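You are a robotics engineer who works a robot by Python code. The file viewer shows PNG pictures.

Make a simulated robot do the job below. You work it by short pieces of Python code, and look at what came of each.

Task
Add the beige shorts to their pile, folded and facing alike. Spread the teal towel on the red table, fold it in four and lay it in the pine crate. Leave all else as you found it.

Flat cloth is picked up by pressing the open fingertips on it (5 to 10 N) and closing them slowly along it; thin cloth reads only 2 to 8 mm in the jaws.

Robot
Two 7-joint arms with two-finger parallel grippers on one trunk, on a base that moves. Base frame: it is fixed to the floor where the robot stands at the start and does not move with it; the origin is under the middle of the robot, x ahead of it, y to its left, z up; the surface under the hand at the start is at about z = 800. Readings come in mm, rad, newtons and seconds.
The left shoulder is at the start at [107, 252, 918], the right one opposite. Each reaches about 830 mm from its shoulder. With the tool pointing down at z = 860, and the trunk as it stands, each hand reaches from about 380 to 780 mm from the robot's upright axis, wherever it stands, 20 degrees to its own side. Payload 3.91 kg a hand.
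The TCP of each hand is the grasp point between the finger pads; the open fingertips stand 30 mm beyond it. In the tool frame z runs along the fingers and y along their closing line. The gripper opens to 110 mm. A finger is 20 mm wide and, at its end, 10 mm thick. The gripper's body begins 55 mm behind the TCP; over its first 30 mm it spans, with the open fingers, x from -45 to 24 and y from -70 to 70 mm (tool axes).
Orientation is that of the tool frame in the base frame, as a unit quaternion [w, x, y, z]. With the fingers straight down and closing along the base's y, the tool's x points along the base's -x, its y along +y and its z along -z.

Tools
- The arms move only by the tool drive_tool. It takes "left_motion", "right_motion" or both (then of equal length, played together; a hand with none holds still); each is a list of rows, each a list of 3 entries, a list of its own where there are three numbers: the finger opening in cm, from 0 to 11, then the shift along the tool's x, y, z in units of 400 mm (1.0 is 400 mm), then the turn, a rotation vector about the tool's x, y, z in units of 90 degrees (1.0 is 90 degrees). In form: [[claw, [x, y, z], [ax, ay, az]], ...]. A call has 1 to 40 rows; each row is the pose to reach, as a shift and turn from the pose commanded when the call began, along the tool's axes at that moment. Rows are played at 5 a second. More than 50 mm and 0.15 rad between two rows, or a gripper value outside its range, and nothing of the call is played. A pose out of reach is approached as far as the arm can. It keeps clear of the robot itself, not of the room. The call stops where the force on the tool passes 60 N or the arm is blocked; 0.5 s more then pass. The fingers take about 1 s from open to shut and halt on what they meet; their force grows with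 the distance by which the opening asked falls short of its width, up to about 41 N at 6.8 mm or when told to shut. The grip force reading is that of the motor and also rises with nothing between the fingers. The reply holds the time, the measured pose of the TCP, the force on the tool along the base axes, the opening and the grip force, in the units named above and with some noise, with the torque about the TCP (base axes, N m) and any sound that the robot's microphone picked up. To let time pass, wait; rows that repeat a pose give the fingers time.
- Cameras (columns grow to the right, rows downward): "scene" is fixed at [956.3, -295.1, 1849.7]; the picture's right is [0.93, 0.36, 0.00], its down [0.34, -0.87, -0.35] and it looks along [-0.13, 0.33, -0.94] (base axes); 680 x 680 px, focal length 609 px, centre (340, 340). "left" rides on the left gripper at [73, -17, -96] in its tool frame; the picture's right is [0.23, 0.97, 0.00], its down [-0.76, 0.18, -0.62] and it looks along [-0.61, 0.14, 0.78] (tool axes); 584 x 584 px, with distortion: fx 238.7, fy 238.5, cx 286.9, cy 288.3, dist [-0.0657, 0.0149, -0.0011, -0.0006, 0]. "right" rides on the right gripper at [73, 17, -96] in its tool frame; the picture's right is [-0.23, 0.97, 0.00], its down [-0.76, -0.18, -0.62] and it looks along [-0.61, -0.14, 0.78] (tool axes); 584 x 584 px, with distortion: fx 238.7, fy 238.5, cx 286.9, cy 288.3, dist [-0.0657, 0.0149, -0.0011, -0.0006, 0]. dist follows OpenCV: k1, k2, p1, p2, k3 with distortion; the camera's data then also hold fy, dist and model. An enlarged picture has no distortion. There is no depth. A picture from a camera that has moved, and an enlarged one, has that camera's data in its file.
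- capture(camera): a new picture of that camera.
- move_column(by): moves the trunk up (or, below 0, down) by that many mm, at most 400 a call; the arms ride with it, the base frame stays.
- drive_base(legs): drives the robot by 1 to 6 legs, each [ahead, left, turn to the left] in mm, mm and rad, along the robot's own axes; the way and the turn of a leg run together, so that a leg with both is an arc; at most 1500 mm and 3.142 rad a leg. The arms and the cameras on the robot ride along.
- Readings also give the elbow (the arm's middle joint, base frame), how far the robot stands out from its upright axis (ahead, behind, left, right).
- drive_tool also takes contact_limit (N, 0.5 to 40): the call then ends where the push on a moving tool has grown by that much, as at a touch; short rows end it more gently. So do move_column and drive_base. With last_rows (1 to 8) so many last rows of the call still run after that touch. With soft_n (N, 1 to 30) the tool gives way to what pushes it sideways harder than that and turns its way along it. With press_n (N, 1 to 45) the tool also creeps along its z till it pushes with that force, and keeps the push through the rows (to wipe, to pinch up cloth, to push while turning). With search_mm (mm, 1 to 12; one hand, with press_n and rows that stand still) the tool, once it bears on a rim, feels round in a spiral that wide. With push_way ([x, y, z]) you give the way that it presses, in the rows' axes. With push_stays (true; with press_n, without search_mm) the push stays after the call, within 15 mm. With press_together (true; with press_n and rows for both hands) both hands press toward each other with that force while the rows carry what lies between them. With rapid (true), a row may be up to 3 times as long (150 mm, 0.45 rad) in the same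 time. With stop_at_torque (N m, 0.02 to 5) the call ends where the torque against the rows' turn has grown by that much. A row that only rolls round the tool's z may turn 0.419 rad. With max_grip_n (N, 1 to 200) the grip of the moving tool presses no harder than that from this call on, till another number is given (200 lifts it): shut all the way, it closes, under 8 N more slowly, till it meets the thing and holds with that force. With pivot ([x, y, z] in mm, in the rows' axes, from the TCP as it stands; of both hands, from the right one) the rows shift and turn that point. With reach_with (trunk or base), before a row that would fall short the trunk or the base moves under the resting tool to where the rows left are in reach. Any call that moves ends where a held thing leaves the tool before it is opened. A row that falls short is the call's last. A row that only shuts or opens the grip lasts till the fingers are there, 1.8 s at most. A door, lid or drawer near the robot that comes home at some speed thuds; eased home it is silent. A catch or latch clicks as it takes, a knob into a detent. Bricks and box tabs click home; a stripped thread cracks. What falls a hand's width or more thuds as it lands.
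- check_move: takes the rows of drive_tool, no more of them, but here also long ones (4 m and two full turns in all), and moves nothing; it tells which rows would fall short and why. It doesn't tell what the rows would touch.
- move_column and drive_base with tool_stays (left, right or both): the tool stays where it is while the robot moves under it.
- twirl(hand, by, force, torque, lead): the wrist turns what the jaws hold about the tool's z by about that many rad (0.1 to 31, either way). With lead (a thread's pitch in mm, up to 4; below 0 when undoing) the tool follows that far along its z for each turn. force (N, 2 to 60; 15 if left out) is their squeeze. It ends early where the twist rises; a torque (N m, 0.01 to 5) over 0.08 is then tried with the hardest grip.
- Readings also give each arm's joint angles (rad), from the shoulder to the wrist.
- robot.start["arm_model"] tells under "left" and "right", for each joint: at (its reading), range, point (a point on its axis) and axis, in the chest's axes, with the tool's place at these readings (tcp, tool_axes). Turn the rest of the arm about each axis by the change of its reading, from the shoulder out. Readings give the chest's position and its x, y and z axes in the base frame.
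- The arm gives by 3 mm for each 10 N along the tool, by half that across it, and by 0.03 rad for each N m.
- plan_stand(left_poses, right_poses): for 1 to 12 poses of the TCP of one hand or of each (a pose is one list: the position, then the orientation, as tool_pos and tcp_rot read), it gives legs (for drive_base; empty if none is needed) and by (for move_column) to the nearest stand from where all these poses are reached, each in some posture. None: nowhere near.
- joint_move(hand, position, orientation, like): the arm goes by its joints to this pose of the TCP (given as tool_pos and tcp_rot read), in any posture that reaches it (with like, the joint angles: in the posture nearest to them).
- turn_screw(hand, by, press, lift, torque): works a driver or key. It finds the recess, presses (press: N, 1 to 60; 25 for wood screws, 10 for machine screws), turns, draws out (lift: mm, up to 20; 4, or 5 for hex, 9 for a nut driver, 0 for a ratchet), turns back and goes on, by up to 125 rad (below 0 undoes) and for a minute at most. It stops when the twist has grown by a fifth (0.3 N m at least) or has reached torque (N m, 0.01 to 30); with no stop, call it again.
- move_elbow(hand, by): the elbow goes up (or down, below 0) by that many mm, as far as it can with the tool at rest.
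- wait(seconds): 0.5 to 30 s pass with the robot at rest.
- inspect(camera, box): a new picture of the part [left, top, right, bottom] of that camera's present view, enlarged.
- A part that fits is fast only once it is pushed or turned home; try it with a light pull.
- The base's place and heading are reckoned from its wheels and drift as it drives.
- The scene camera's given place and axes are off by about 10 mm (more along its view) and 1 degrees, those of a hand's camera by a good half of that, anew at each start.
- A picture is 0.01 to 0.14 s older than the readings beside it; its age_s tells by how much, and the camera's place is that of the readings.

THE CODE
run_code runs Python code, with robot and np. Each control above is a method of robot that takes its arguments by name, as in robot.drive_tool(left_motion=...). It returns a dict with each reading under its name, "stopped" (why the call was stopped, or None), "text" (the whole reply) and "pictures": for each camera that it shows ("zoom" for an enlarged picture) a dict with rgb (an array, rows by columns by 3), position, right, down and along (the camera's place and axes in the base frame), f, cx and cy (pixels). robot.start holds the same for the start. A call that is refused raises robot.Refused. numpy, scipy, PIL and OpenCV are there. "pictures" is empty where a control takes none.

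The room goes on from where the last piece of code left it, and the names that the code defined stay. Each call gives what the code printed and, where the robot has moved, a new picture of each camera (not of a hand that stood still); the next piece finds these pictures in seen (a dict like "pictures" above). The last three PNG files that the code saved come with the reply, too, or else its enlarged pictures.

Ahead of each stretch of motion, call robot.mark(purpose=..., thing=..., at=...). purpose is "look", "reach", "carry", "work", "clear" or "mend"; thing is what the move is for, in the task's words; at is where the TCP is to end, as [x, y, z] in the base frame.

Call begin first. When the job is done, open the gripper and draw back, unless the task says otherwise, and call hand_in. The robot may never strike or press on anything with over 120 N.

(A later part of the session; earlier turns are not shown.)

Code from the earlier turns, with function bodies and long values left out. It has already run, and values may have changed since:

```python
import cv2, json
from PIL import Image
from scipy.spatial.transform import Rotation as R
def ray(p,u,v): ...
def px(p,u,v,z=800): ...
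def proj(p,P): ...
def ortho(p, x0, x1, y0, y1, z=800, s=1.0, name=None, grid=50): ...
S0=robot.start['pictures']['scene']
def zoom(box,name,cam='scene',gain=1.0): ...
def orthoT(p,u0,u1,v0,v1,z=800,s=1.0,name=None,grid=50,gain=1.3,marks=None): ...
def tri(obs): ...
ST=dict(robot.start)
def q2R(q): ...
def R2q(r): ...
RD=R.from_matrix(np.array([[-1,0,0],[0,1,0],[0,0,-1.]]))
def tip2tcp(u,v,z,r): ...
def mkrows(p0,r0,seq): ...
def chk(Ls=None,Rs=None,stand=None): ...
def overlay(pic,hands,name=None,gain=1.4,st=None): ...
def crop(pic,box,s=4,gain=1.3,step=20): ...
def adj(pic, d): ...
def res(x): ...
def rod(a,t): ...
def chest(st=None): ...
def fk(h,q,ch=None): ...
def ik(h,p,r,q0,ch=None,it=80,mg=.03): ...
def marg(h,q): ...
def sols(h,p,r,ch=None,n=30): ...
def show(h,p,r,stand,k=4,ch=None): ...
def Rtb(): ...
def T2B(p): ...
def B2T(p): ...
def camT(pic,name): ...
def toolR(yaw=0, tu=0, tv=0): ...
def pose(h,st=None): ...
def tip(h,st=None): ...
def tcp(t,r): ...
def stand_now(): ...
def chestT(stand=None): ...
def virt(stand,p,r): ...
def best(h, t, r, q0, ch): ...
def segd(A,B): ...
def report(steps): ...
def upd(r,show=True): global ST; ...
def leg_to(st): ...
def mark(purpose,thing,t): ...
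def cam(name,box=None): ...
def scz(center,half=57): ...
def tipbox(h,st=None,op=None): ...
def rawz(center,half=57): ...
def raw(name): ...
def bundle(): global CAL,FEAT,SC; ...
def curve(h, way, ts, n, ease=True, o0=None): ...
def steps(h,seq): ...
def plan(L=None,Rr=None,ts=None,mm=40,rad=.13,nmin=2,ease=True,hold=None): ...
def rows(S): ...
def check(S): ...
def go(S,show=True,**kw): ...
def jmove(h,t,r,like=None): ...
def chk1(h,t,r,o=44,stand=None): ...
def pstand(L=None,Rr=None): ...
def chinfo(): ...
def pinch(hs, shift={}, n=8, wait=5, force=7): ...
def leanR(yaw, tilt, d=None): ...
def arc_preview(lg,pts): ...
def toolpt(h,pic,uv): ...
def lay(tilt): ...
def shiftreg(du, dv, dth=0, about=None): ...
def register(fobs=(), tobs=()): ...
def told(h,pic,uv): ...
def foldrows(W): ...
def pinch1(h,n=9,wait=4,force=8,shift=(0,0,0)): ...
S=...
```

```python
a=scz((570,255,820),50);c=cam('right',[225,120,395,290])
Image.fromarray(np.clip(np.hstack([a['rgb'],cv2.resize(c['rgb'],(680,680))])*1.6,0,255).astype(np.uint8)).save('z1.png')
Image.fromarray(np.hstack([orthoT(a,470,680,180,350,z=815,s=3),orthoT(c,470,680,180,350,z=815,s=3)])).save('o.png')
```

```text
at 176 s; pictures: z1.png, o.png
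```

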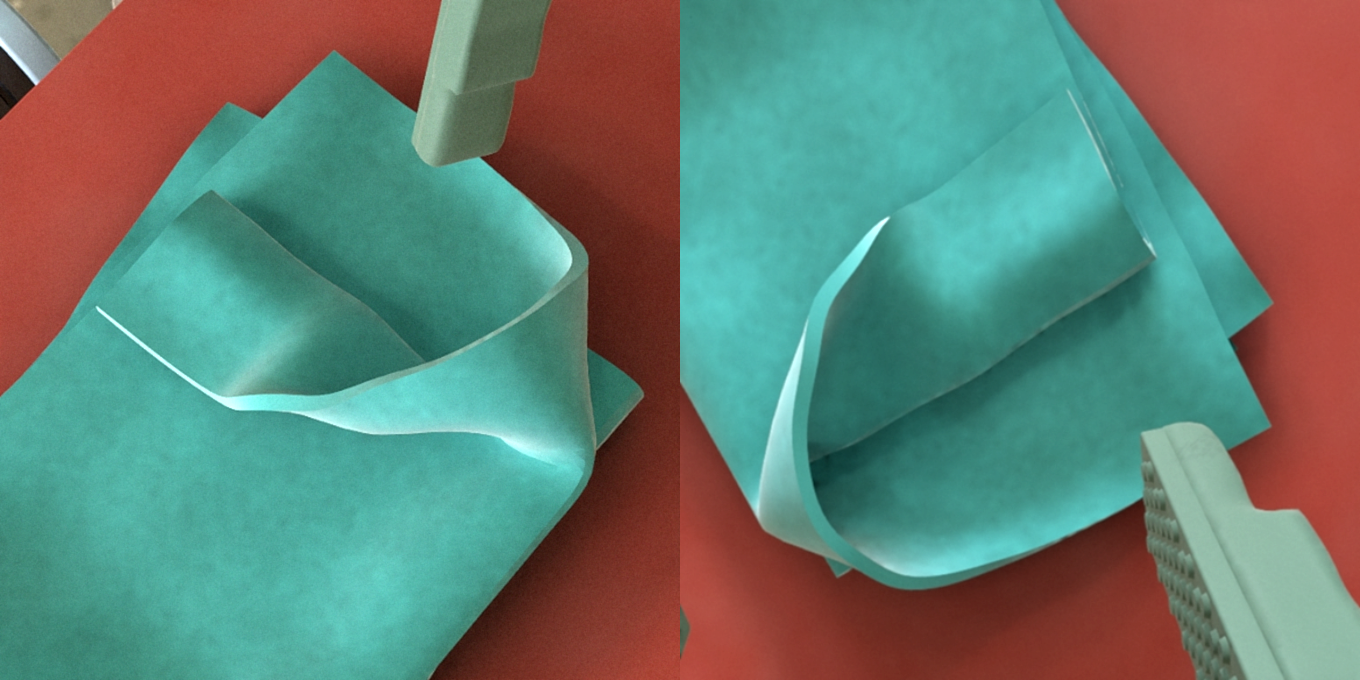

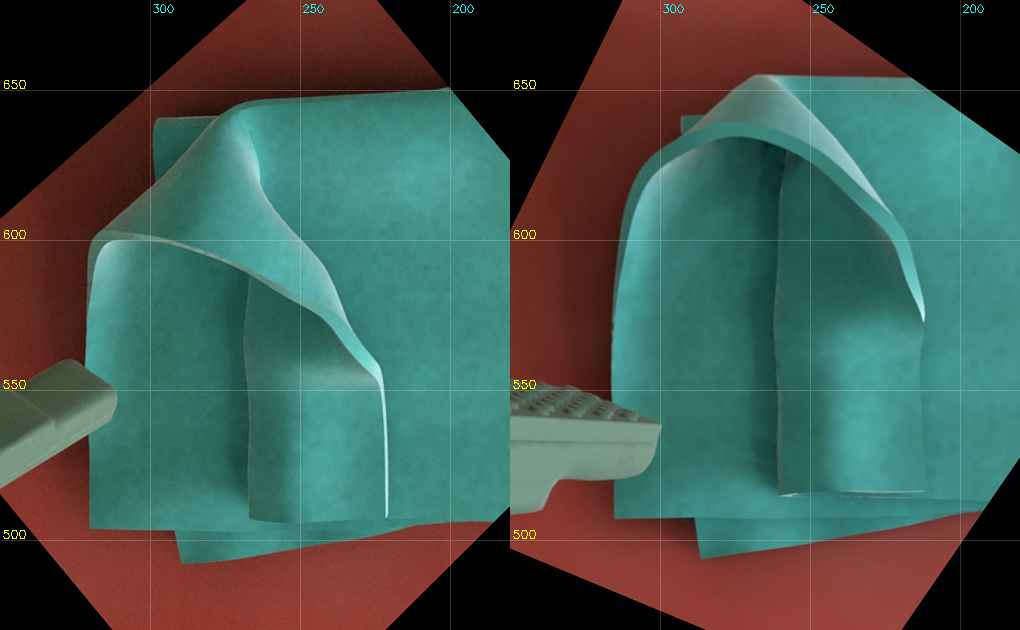

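```python
rs=leanR(82,18,90)
S=plan(Rr=[((578,205,895),leanR(78,0,90),54),((578,188,835),rs,48),((578,203,820),rs,48),((578,226,821),rs,48),((578,258,831),rs,48),((578,292,838),rs,48),((578,296,885),leanR(70,12,90),54),((580,215,915),leanR(35,8,45),64)],
       ts=[.18,.31,.39,.47,.57,.67,.78,1],mm=30,nmin=26,ease=False)
if 'every row' in check(S):
    mark('mend','teal towel',tcp((578,292,838),rs));go(S)
Image.fromarray(np.hstack([orthoT(scz((620,200,803),130),460,700,40,360,z=812,s=2.2),orthoT(cam('right'),460,700,40,360,z=812,s=2.2)])).save('o.png')
```

```text
check: 26 rows; every row is in reach
t=182.1 stopped=None stand=[111.4 417.9   0.2]
 left: tip=[675.2 783.2 965.9] open=56.5 grip=0.0 F=[-0.1 -0.3 -0.4] elbow=[ 389.  934. 1099.] q=[ 2.34  1.   -1.46  1.62  1.6  -1.72  0.63]
 right: tip=[580.3 214.7 915. ] open=64.1 grip=0.0 F=[-0.2  0.3 -0.5] elbow=[ 402.  -72. 1159.] q=[ 2.64  0.88 -1.92  2.08  1.82 -1.32  0.52]
 | right joints allow a turn about the tool's z of: [2.443, -3.491]
at 182 s; pictures: scene, right, o.png
```

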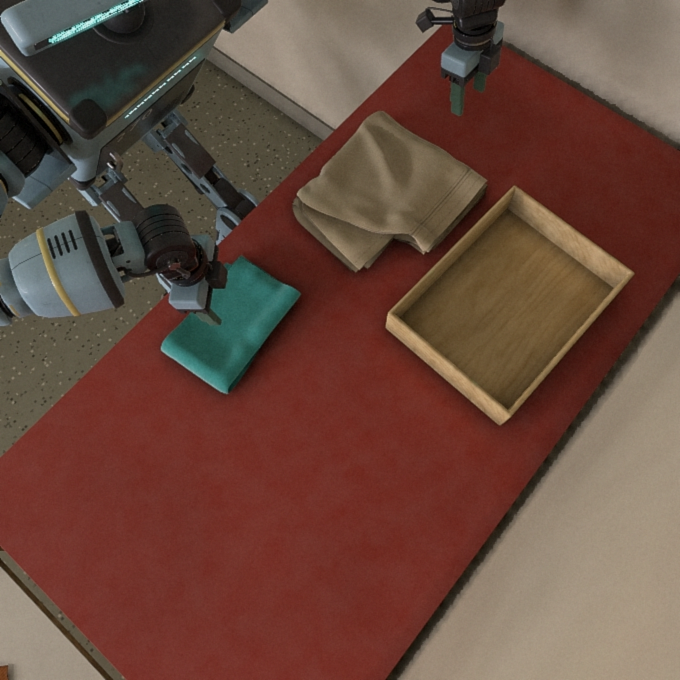

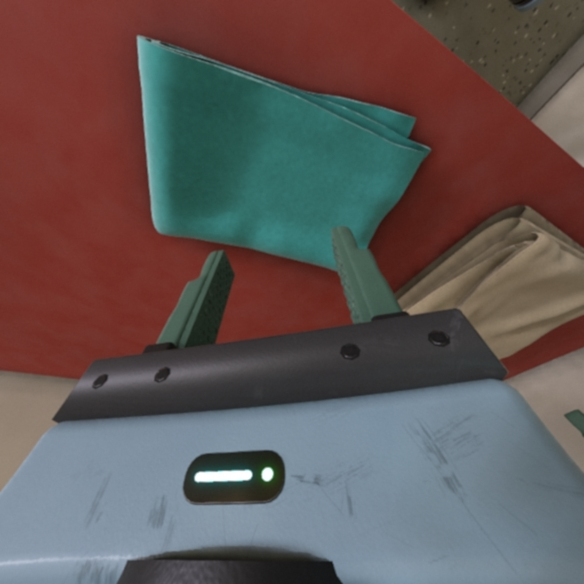

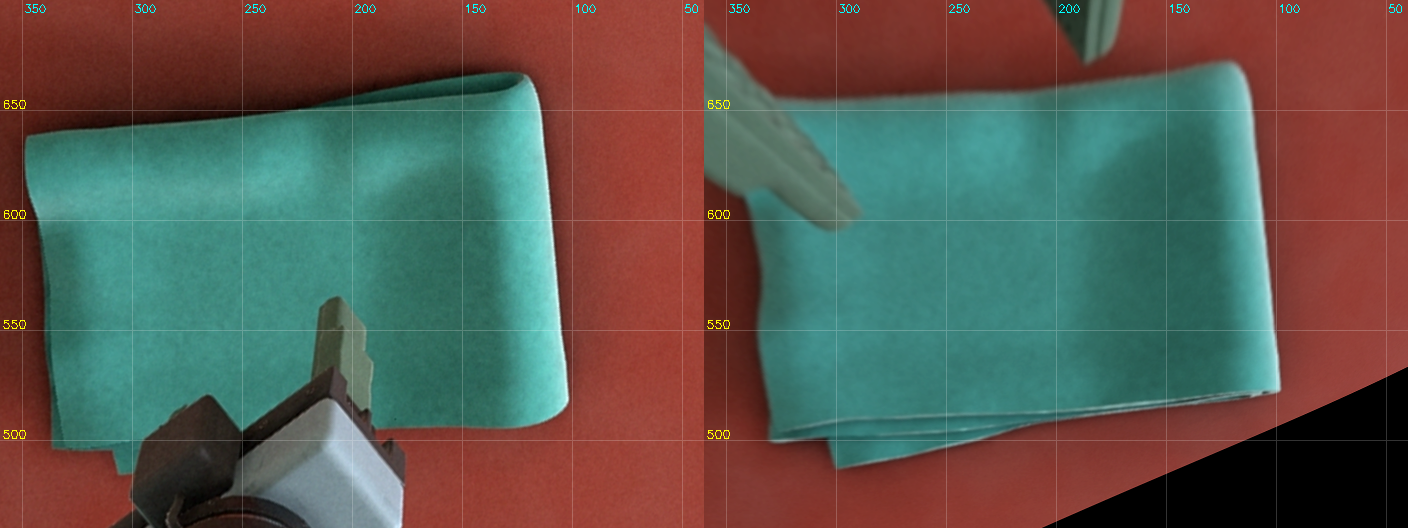

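```python
rP=leanR(5,15)
S=plan(Rr=[((586,165,872),leanR(12,14),66),((588,156,842),rP,66)],L=[((750,740,966),toolR(0,16,0),56),((825,700,966),toolR(0,25,0),56)],mm=28)
if 'every row' in check(S):
    mark('reach','teal towel',S['right'][-1][0]);go(S)
y=rP.apply([0,1,0]);mk=[tip('right')+k*y for k in(-43,-33,33,43)]
Image.fromarray(np.hstack([orthoT(scz((620,200,803),130),460,700,40,360,z=812,s=2.2),orthoT(cam('right'),460,700,40,360,z=814,s=2.2,marks=mk)])).save('o.png')
```

```text
check: 8 rows; every row is in reach
t=184.3 stopped=None stand=[111.3 418.    0.2]
 left: tip=[825.  700.1 966.3] open=56.5 grip=0.0 F=[-0.5 -0.5 -0.3] elbow=[ 470.  848. 1099.] q=[ 2.28  0.65 -1.47  1.25  1.37 -1.42  0.6 ]
 right: tip=[587.5 155.6 842.2] open=67.0 grip=0.0 F=[-0.1 -0.3  0.3] elbow=[ 375. -106. 1123.] q=[ 2.56  1.03 -2.07  2.22  1.42 -1.22  1.11]
 | left joints allow a turn about the tool's z of: [3.491, -2.443] | right joints allow a turn about the tool's z of: [1.92, -4.014]
at 184 s; pictures: scene, right, left, o.png
```

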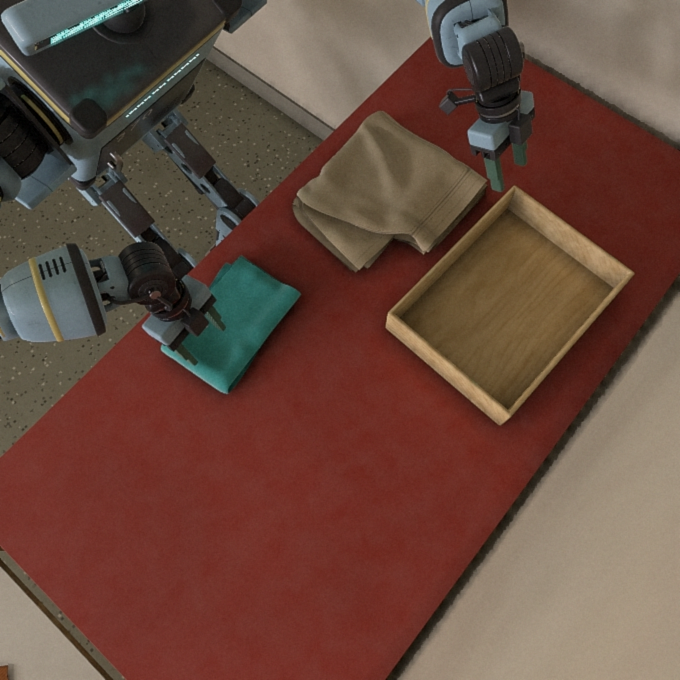

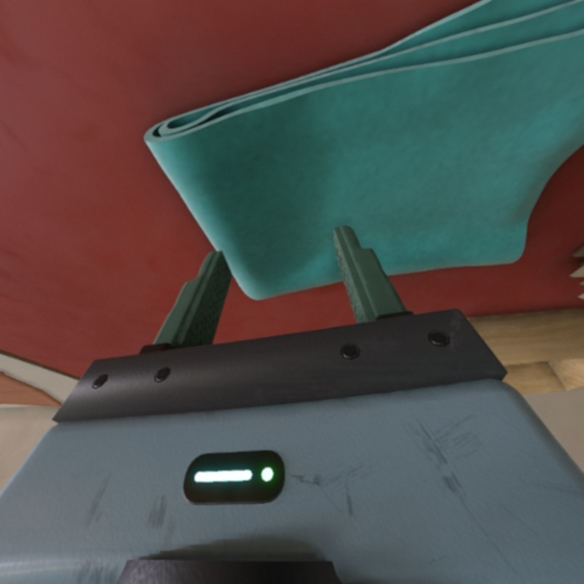

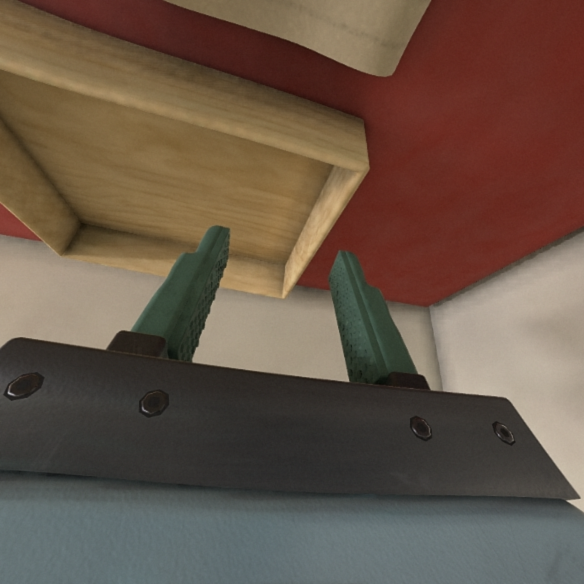

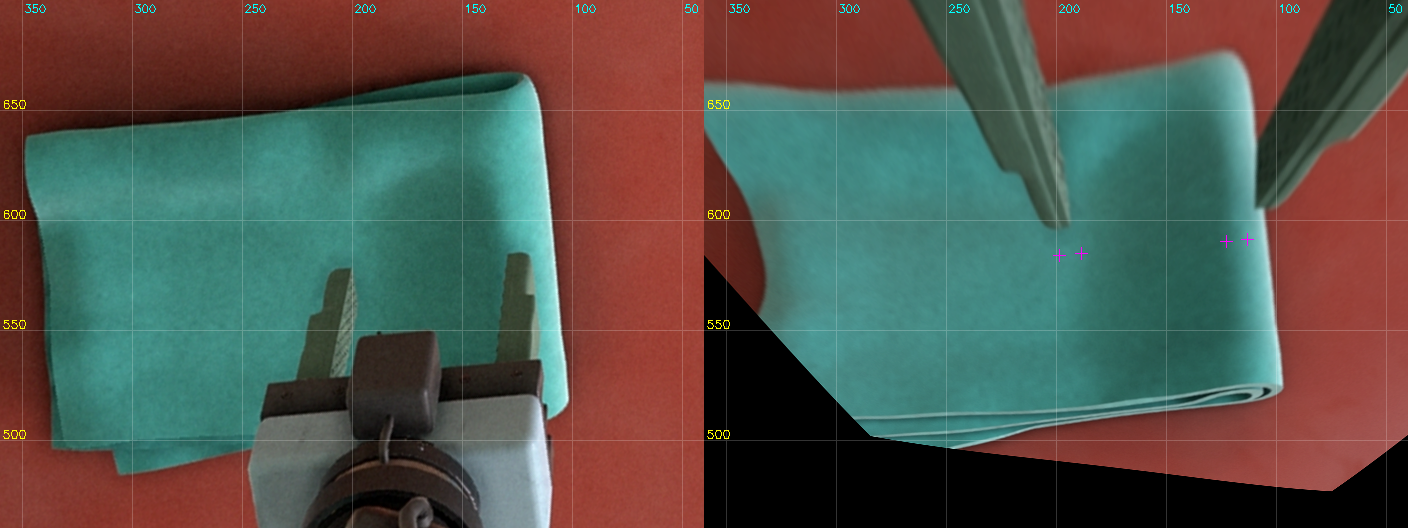

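```python
mark('reach','teal towel',tcp((591,157,820),rP))
go(plan(Rr=[((591,157,821),rP,67)],mm=14))
mark('work','teal towel',tcp((593,135,814),rP))
pinch1('right',n=10,wait=4,force=9,shift=-22*rP.apply([0,1,0]))
Image.fromarray(np.clip(cam('right',[130,60,450,380])['rgb']*1.6,0,255).astype(np.uint8)).save('z1.png')
orthoT(scz((620,200,803),130),460,700,40,360,z=812,s=2.6,name='o.png');
```

```text
t=185.3 stopped=None stand=[111.4 418.1   0.2]
 left: tip=[825.  700.4 966.1] open=56.5 grip=0.2 F=[-0.3 -0.2 -0.3] elbow=[ 470.  848. 1099.] q=[ 2.28  0.65 -1.47  1.25  1.37 -1.42  0.6 ]
 right: tip=[591.5 157.5 821. ] open=67.0 grip=0.1 F=[0.4 0.5 1.3] elbow=[ 382. -103. 1114.] q=[ 2.51  1.02 -2.08  2.2   1.37 -1.18  1.12]
 | right joints allow a turn about the tool's z of: [1.92, -4.189]
t=188.8 stopped=None stand=[111.3 418.    0.2]
 left: tip=[824.7 700.5 966.2] open=56.5 grip=0.1 F=[-0.4 -0.4 -0.1] elbow=[ 470.  848. 1099.] q=[ 2.28  0.65 -1.47  1.25  1.37 -1.42  0.6 ]
 right: tip=[593.7 136.6 812.4] open=14.2 grip=39.2 F=[0.2 2.9 9.2] elbow=[ 367. -115. 1104.] q=[ 2.49  1.08 -2.09  2.19  1.35 -1.16  1.06]
 | right joints allow a turn about the tool's z of: [1.92, -4.014]
at 189 s; pictures: scene, right, z1.png, o.png
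```

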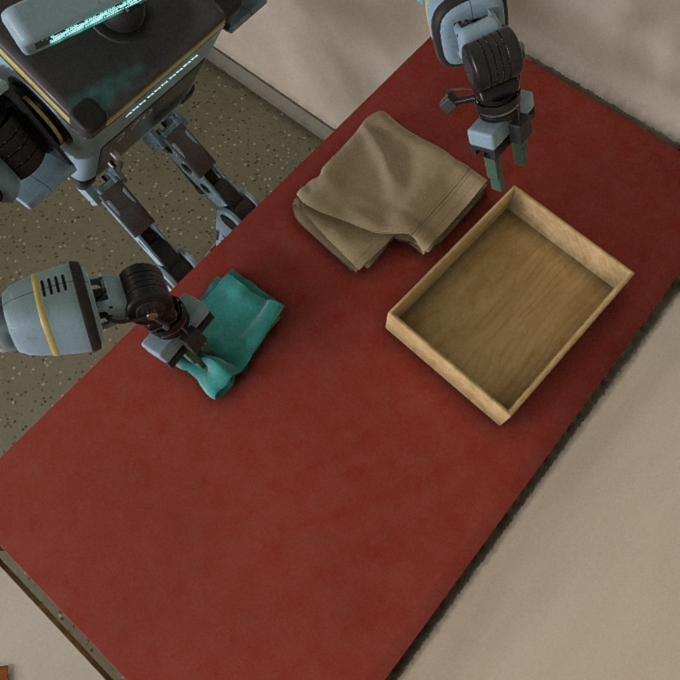

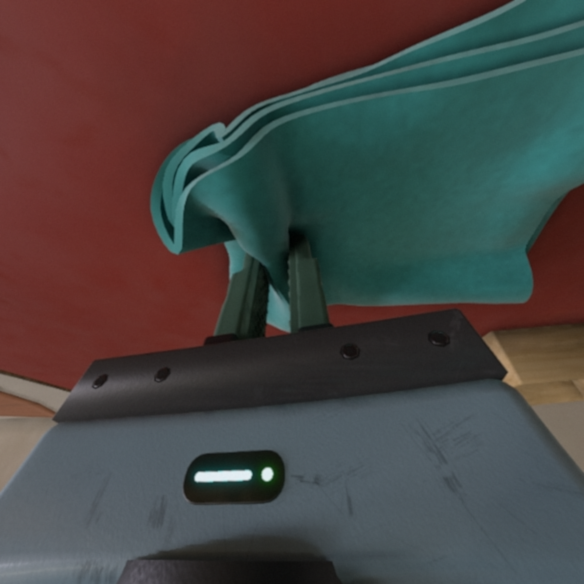

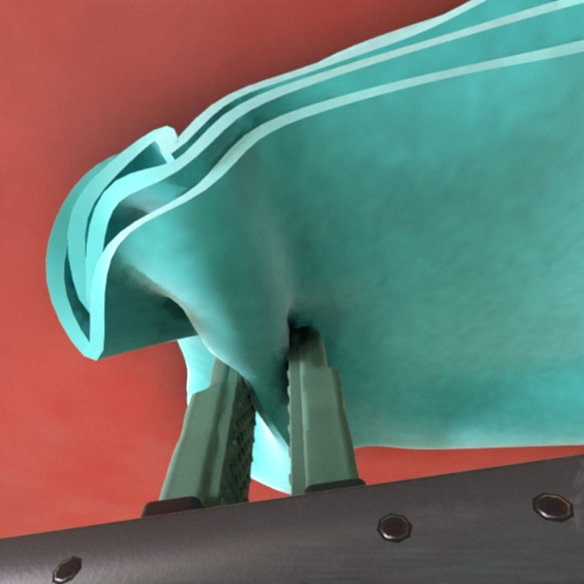

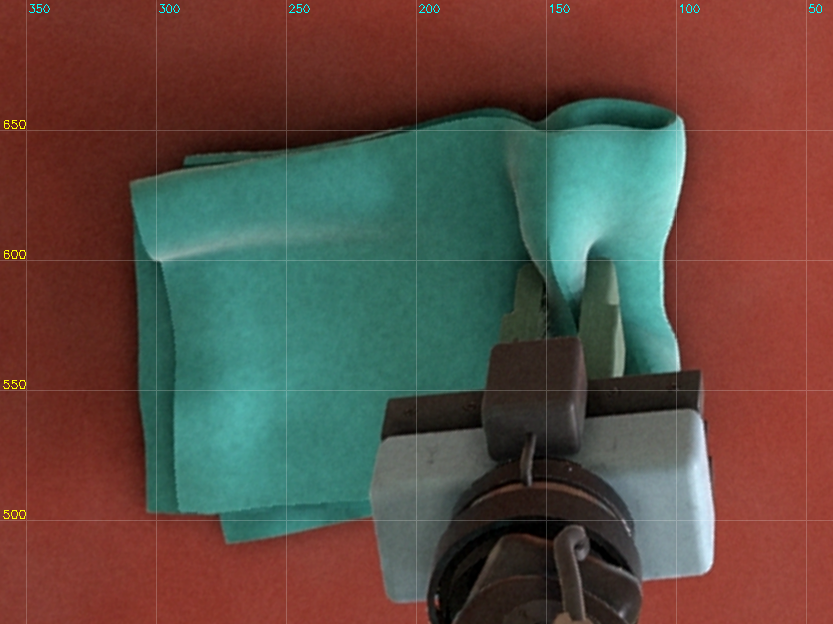

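```python
def crR(yaw,tu,tv): return R.from_euler('z',np.radians(yaw))*R.from_rotvec(np.radians([tv,0,0]))*R.from_rotvec(np.radians([0,-tu,0]))*RD
st6=(245,525,10)
for t,r in [((915,655,1065),crR(-3.4,15,22)),((915,665,960),crR(-3.4,15,20)),((915,530,822),crR(-3.4,15,0))]: print(chk1('right',t,r,0,st6)[:150])
S=plan(Rr=[((600,175,900),crR(3,15,3),0),((640,235,1040),crR(-3,15,10),0),((780,415,1068),crR(-13.4,15,22),0)],mm=32)
if 'every row' in check(S):
    mark('carry','teal towel',S['right'][-1][0]);go(S)
Image.fromarray(np.clip(scz(tip('right')-[0,0,80],90)['rgb']*1.5,0,255).astype(np.uint8)).save('z1.png')
```

```text
every row is in reach
every row is in reach
every row is in reach
check: 22 rows; every row is in reach
t=193.7 stopped=None stand=[111.4 418.1   0.2]
 left: tip=[824.9 699.9 966.2] open=56.5 grip=0.0 F=[-0.2 -0.3 -0.3] elbow=[ 470.  848. 1098.] q=[ 2.28  0.65 -1.47  1.25  1.37 -1.43  0.6 ]
 right: tip=[ 780.8  413.7 1062.7] open=13.3 grip=34.8 F=[-0.1 -0.  -0.6] elbow=[ 498.  136. 1185.] q=[ 2.55  0.18 -1.63  1.04  1.84 -1.33  1.17]
 | right joints allow a turn about the tool's z of: [1.92, -4.189]
at 194 s; pictures: scene, right, z1.png
```

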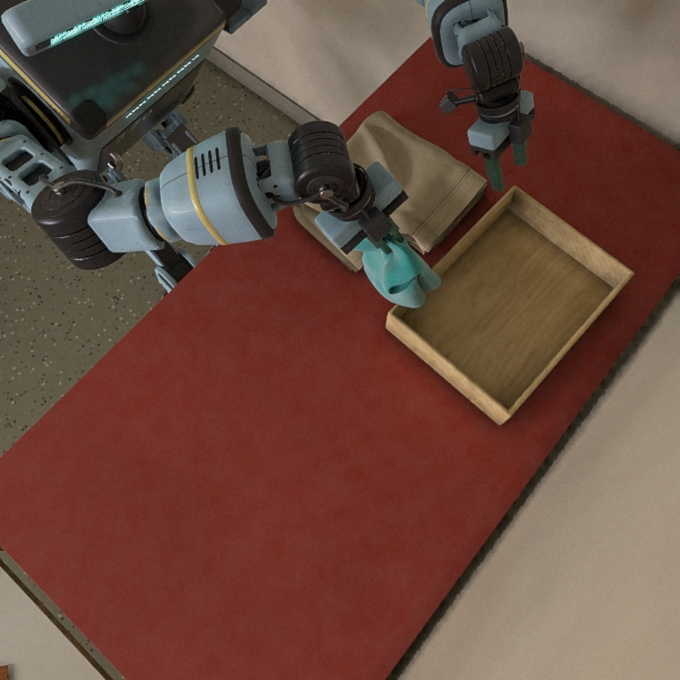

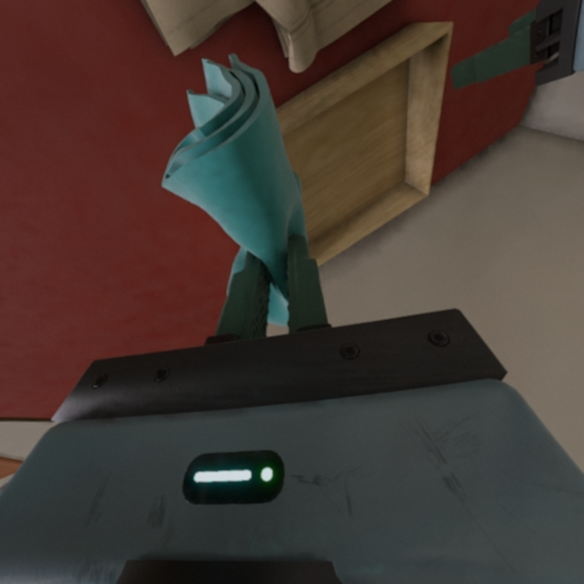

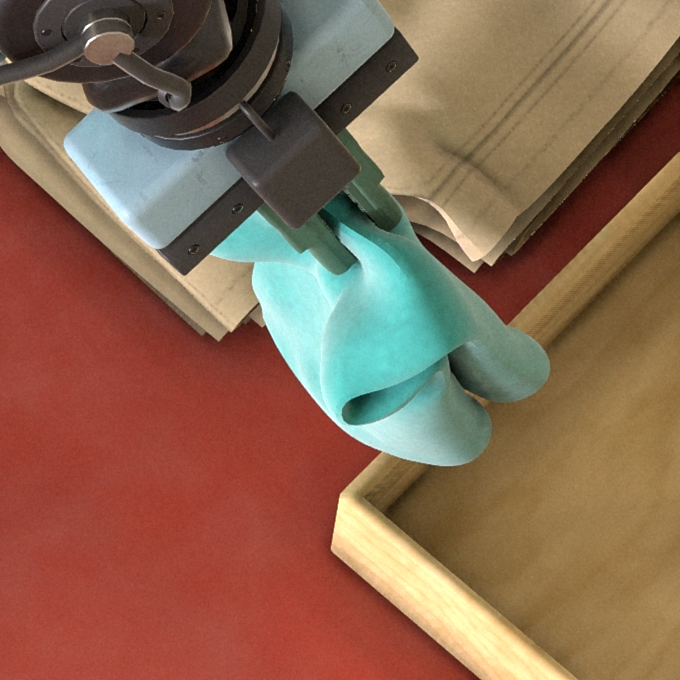

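```python
lg=leg_to(st6);print(lg)
out=arc_preview(lg,[pose('right')[0],tip('left'),B2T(ST['left_elbow'])])
mark('carry','teal towel',out[0])
upd(robot.drive_base(legs=[lg]))
zl=rawz(tip('left'));zr=rawz(tip('right'))
Image.fromarray(np.hstack([overlay(camT(zl,'scene'),['left']),overlay(camT(zr,'scene'),['right'])])).save('z1.png')
mk=[FEAT[k] for k in('crT','crNL','crFL')]
Image.fromarray(np.hstack([orthoT(cam('scene'),740,1140,360,820,z=867,s=1.4,marks=mk),orthoT(cam('right'),740,1140,360,820,z=867,s=1.4,marks=mk)])).save('o.png')
```

```text
[142.68298977653524, 94.79260152530905, 0.17175938058382997]
[111. 418.] [[771.0, 405.0, 1090.0], [825.0, 700.0, 966.0], [470.0, 848.0, 1098.0]]
[140. 438.] [[799.0, 447.0, 1090.0], [843.0, 744.0, 966.0], [483.0, 880.0, 1098.0]]
[167. 458.] [[826.0, 490.0, 1090.0], [860.0, 788.0, 966.0], [495.0, 912.0, 1098.0]]
[194. 479.] [[851.0, 534.0, 1090.0], [875.0, 833.0, 966.0], [506.0, 944.0, 1098.0]]
[220. 502.] [[875.0, 579.0, 1090.0], [888.0, 879.0, 966.0], [516.0, 977.0, 1098.0]]
[245. 525.] [[897.0, 625.0, 1090.0], [900.0, 925.0, 966.0], [524.0, 1010.0, 1098.0]]
t=195.9 stopped=None stand=[245.  525.1  10.2]
 left: tip=[899.4 926.8 966.3] open=56.5 grip=0.0 F=[-0.3 -0.3 -0.3] elbow=[ 524. 1010. 1098.] q=[ 2.28  0.65 -1.47  1.25  1.37 -1.43  0.6 ]
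 right: tip=[ 905.2  637.  1063.1] open=13.3 grip=35.4 F=[ 0.   0.2 -0.4] elbow=[ 674.  315. 1185.] q=[ 2.55  0.18 -1.63  1.04  1.84 -1.33  1.17]
at 197 s; pictures: scene, right, left, z1.png, o.png
```

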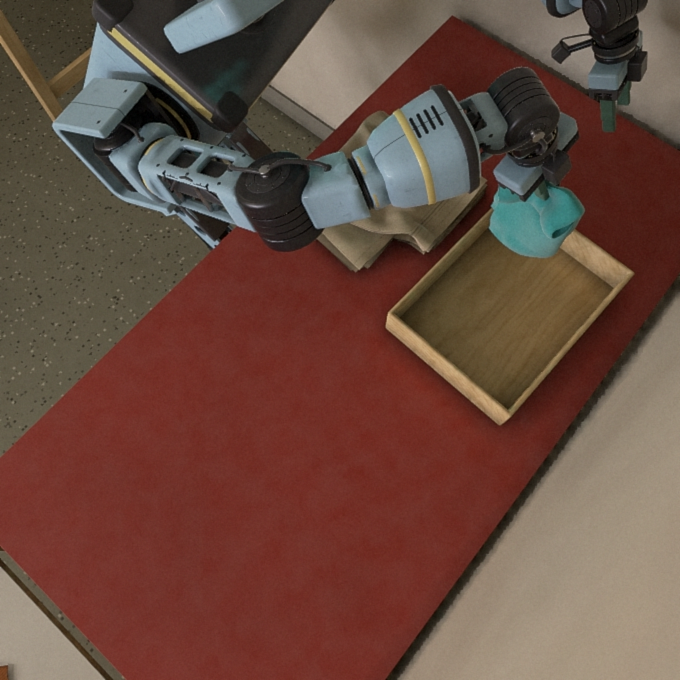

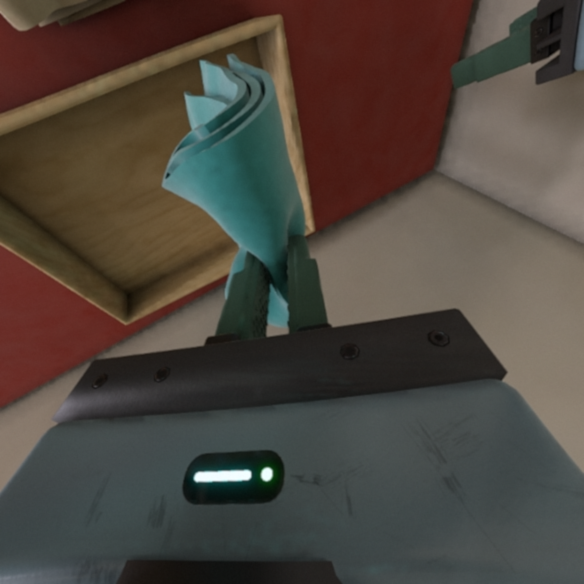

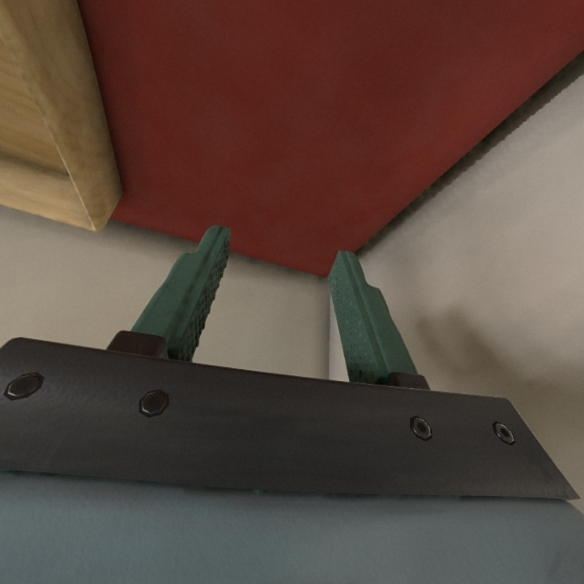

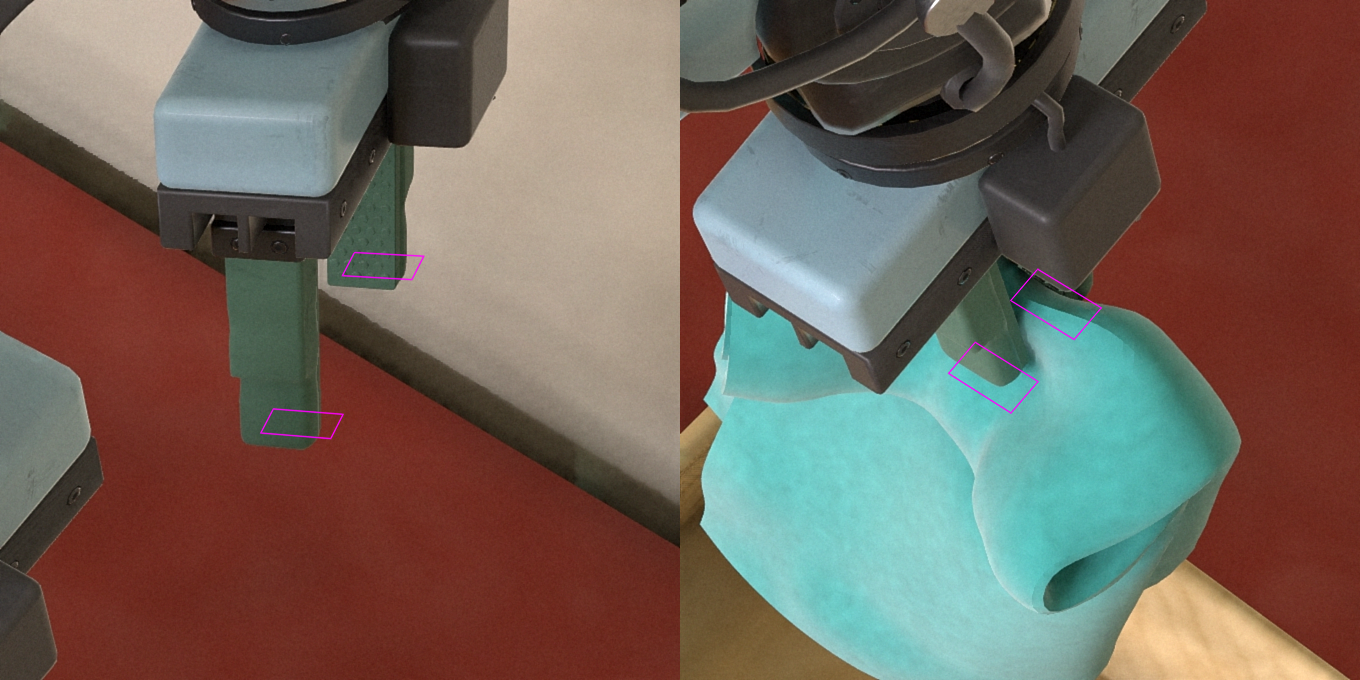

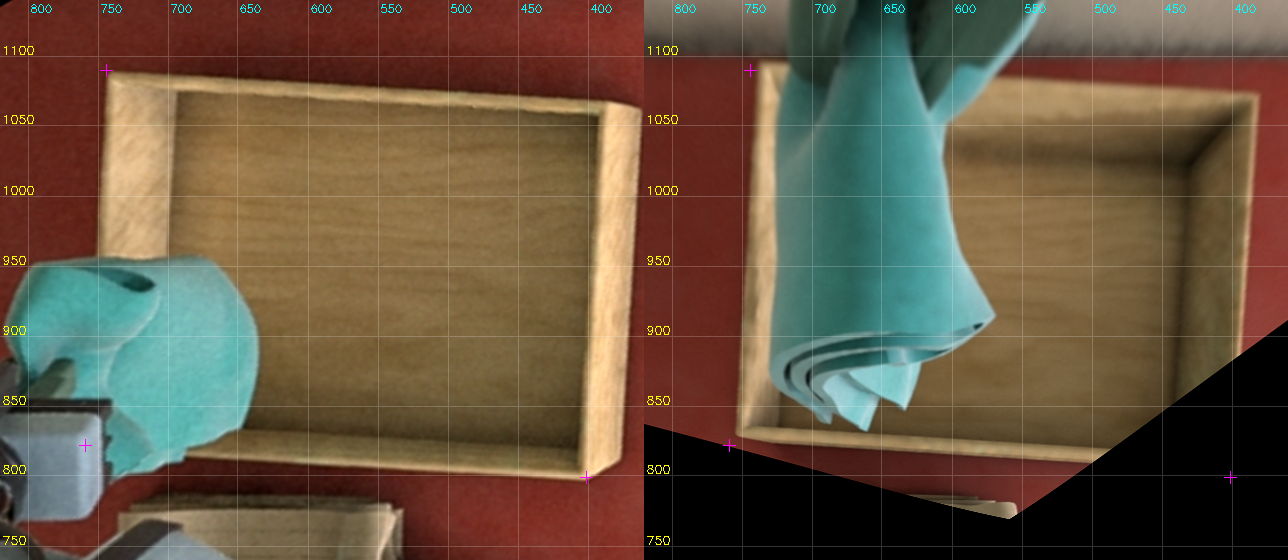

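```python
W=[((936,668,1040),20,24),((938,676,988),20,25),((938,660,950),19,24),((936,598,886),17,16),((933,535,845),15,7),((931,497,828),15,0)]
S=plan(Rr=[(t,crR(-3.4,tu,tv),0) for t,tu,tv in W],mm=18)
if 'every row' in check(S):
    mark('carry','teal towel',S['right'][-1][0]);go(S)
a=scz((935,570,815),110);Image.fromarray(np.clip(a['rgb']*1.5,0,255).astype(np.uint8)).save('z1.png')
orthoT(a,780,1110,370,790,z=818,s=2,name='o.png');
```

```text
check: 26 rows; every row is in reach
t=203.9 stopped=None stand=[245.2 525.3  10.2]
 left: tip=[899.6 927.2 966.2] open=56.5 grip=0.0 F=[-0.6 -0.2  0. ] elbow=[ 523. 1011. 1098.] q=[ 2.28  0.65 -1.47  1.25  1.37 -1.43  0.6 ]
 right: tip=[931.7 497.4 828.9] open=12.2 grip=31.2 F=[0.1 0.9 1.8] elbow=[ 696.  256. 1104.] q=[ 2.33  0.36 -1.93  1.28  1.58 -1.23  1.16]
 | right joints allow a turn about the tool's z of: [1.745, -4.014]
at 204 s; pictures: scene, right, z1.png, o.png
```

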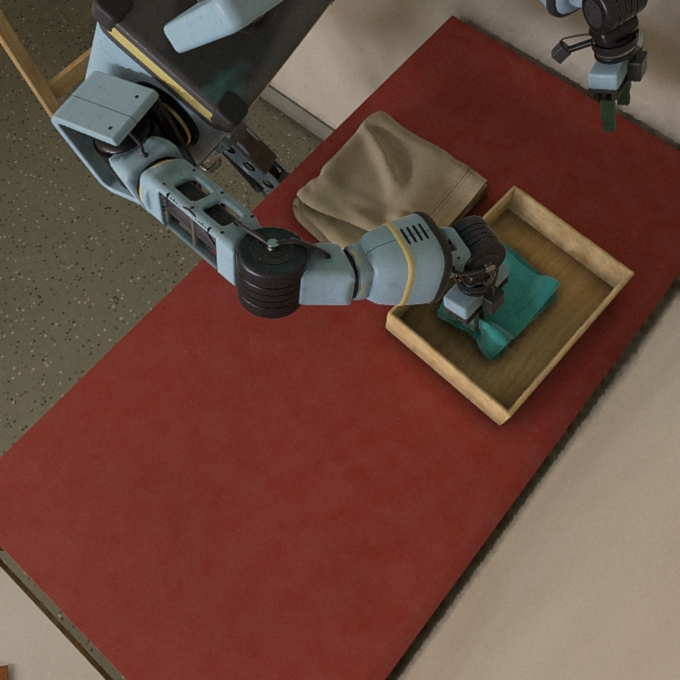

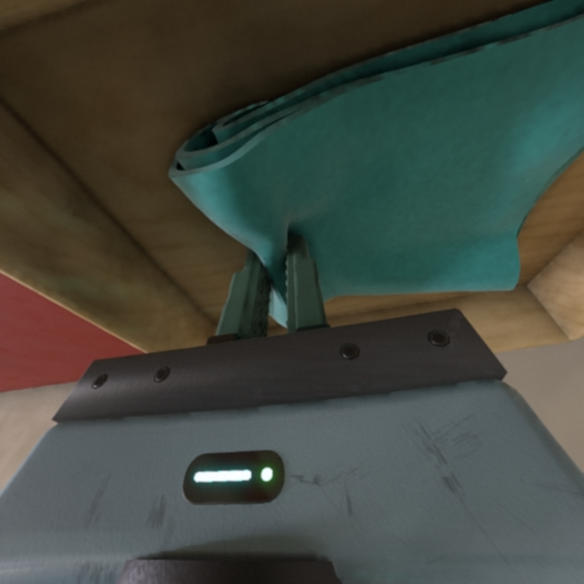

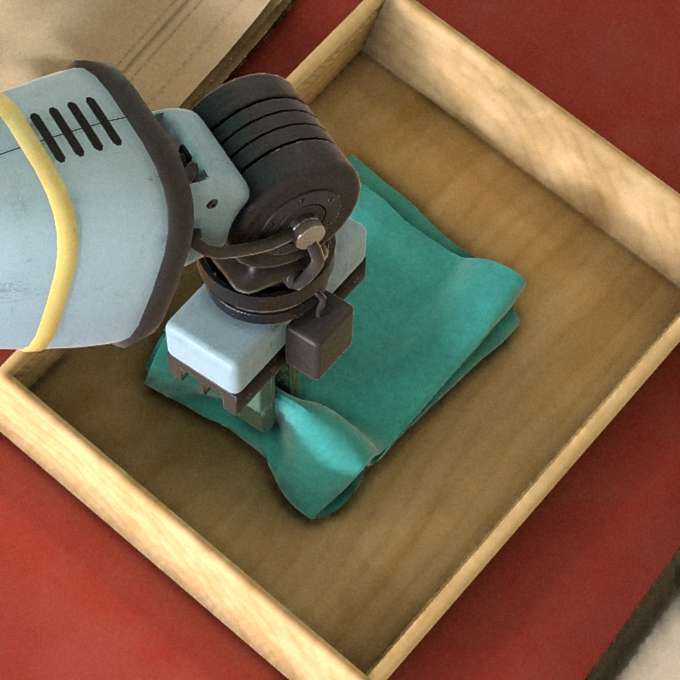

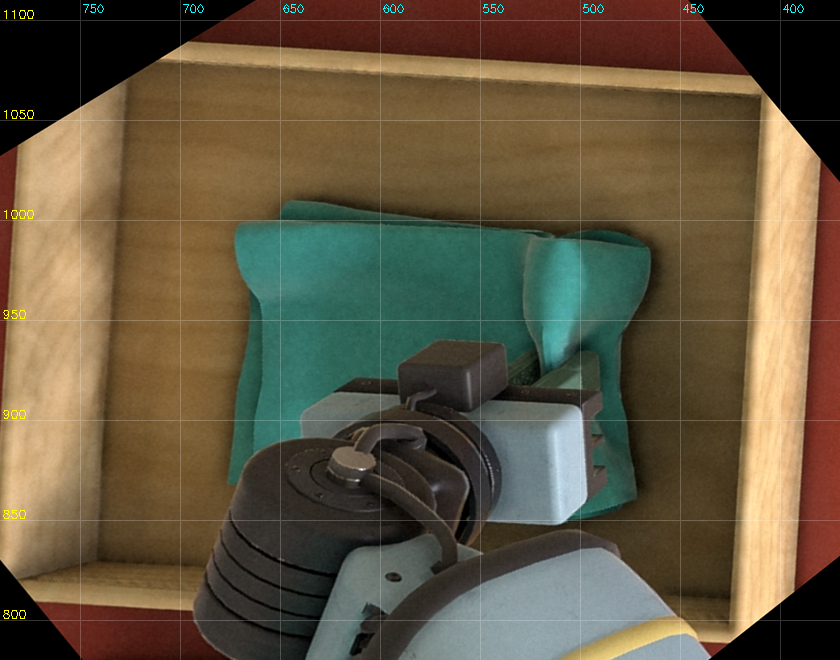

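```python
p,r=pose('right');y=r.apply([0,1,0]);os=np.linspace(12.2,60,8)[1:]
S={'right':[(p,r,0)]*2+[(p-y*(o-12.2)/2,r,o) for o in os]+[(p-y*23.9,r,60)]}
mark('clear','teal towel',S['right'][-1][0])
go(S,press_n=3.5,push_way=r.inv().apply([0,0,-1.]).tolist())
t=tip('right')
S=plan(Rr=[((t[0]-4,t[1],900),r,62),((850,380,985),crR(-3.4,15,5),70),((760,270,1000),crR(0,12,5),80)],mm=34)
if 'every row' in check(S):
    mark('clear','teal towel',S['right'][-1][0]);go(S)
a=scz((935,570,815),110);Image.fromarray(np.clip(a['rgb']*1.5,0,255).astype(np.uint8)).save('z1.png')
orthoT(a,780,1110,370,790,z=818,s=2,name='o.png');
```

```text
t=206.2 stopped=None stand=[245.2 525.4  10.2]
 left: tip=[899.5 927.2 966.2] open=56.5 grip=0.1 F=[-0.4 -0.3  0. ] elbow=[ 523. 1011. 1098.] q=[ 2.28  0.65 -1.47  1.25  1.37 -1.43  0.6 ]
 right: tip=[929.8 473.7 825.6] open=60.3 grip=0.7 F=[0.  1.3 2.7] elbow=[ 693.  234. 1103.] q=[ 2.33  0.43 -1.94  1.34  1.56 -1.22  1.16]
 | right joints allow a turn about the tool's z of: [1.745, -4.014]
check: 17 rows; every row is in reach
t=210.0 stopped=None stand=[245.1 525.3  10.2]
 left: tip=[899.6 927.  966.3] open=56.5 grip=0.1 F=[-0.4 -0.5 -0.2] elbow=[ 523. 1011. 1098.] q=[ 2.28  0.65 -1.47  1.25  1.37 -1.43  0.6 ]
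 right: tip=[760.  269.5 999.9] open=80.0 grip=0.0 F=[ 0.3 -0.3 -0.1] elbow=[ 542.   14. 1120.] q=[ 2.64  1.23 -1.64  2.05  1.78 -1.67  1.02]
 | right joints allow a turn about the tool's z of: [1.92, -4.014]
at 210 s; pictures: scene, right, z1.png, o.png
```

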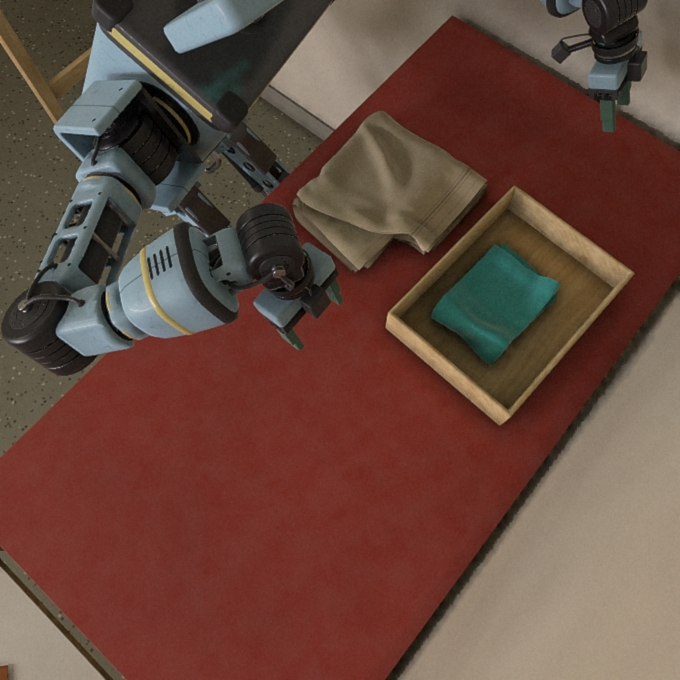

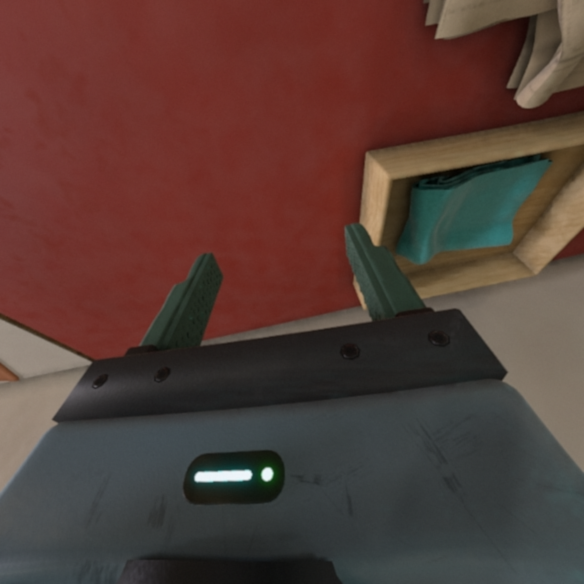

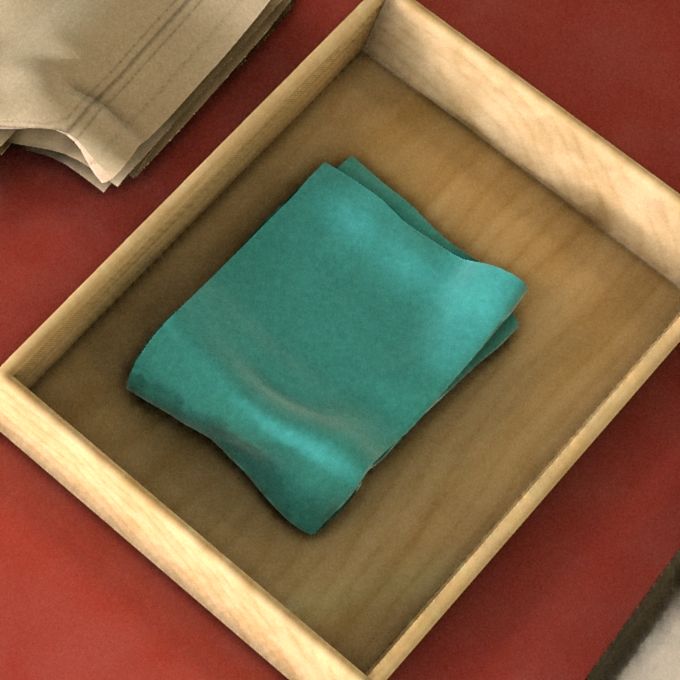

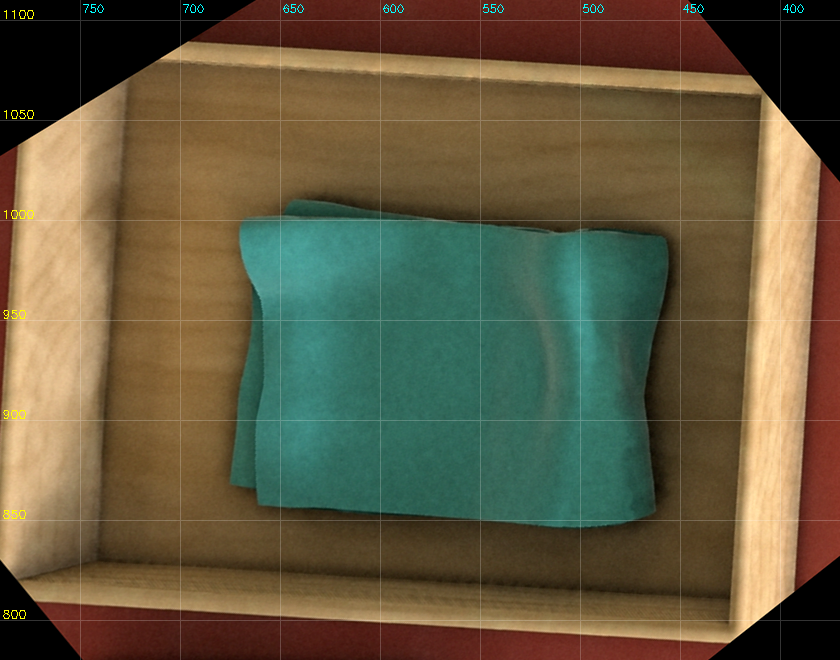

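```python
c=cam('right',[390,130,560,290]);Image.fromarray(np.clip(c['rgb']*2.0,0,255).astype(np.uint8)).save('z1.png')
d=cam('right',[400,150,480,230]);Image.fromarray(np.clip(d['rgb']*2.4,0,255).astype(np.uint8)).save('z2.png')
i0=orthoT(camT(S0,'scene'),430,1130,360,860,z=830,s=1.1);i1=orthoT(cam('scene'),430,1130,360,860,z=830,s=1.1)
Image.fromarray(np.hstack([i0,i1])).save('o.png')
```

```text
at 210 s; pictures: z1.png, z2.png, o.png
```

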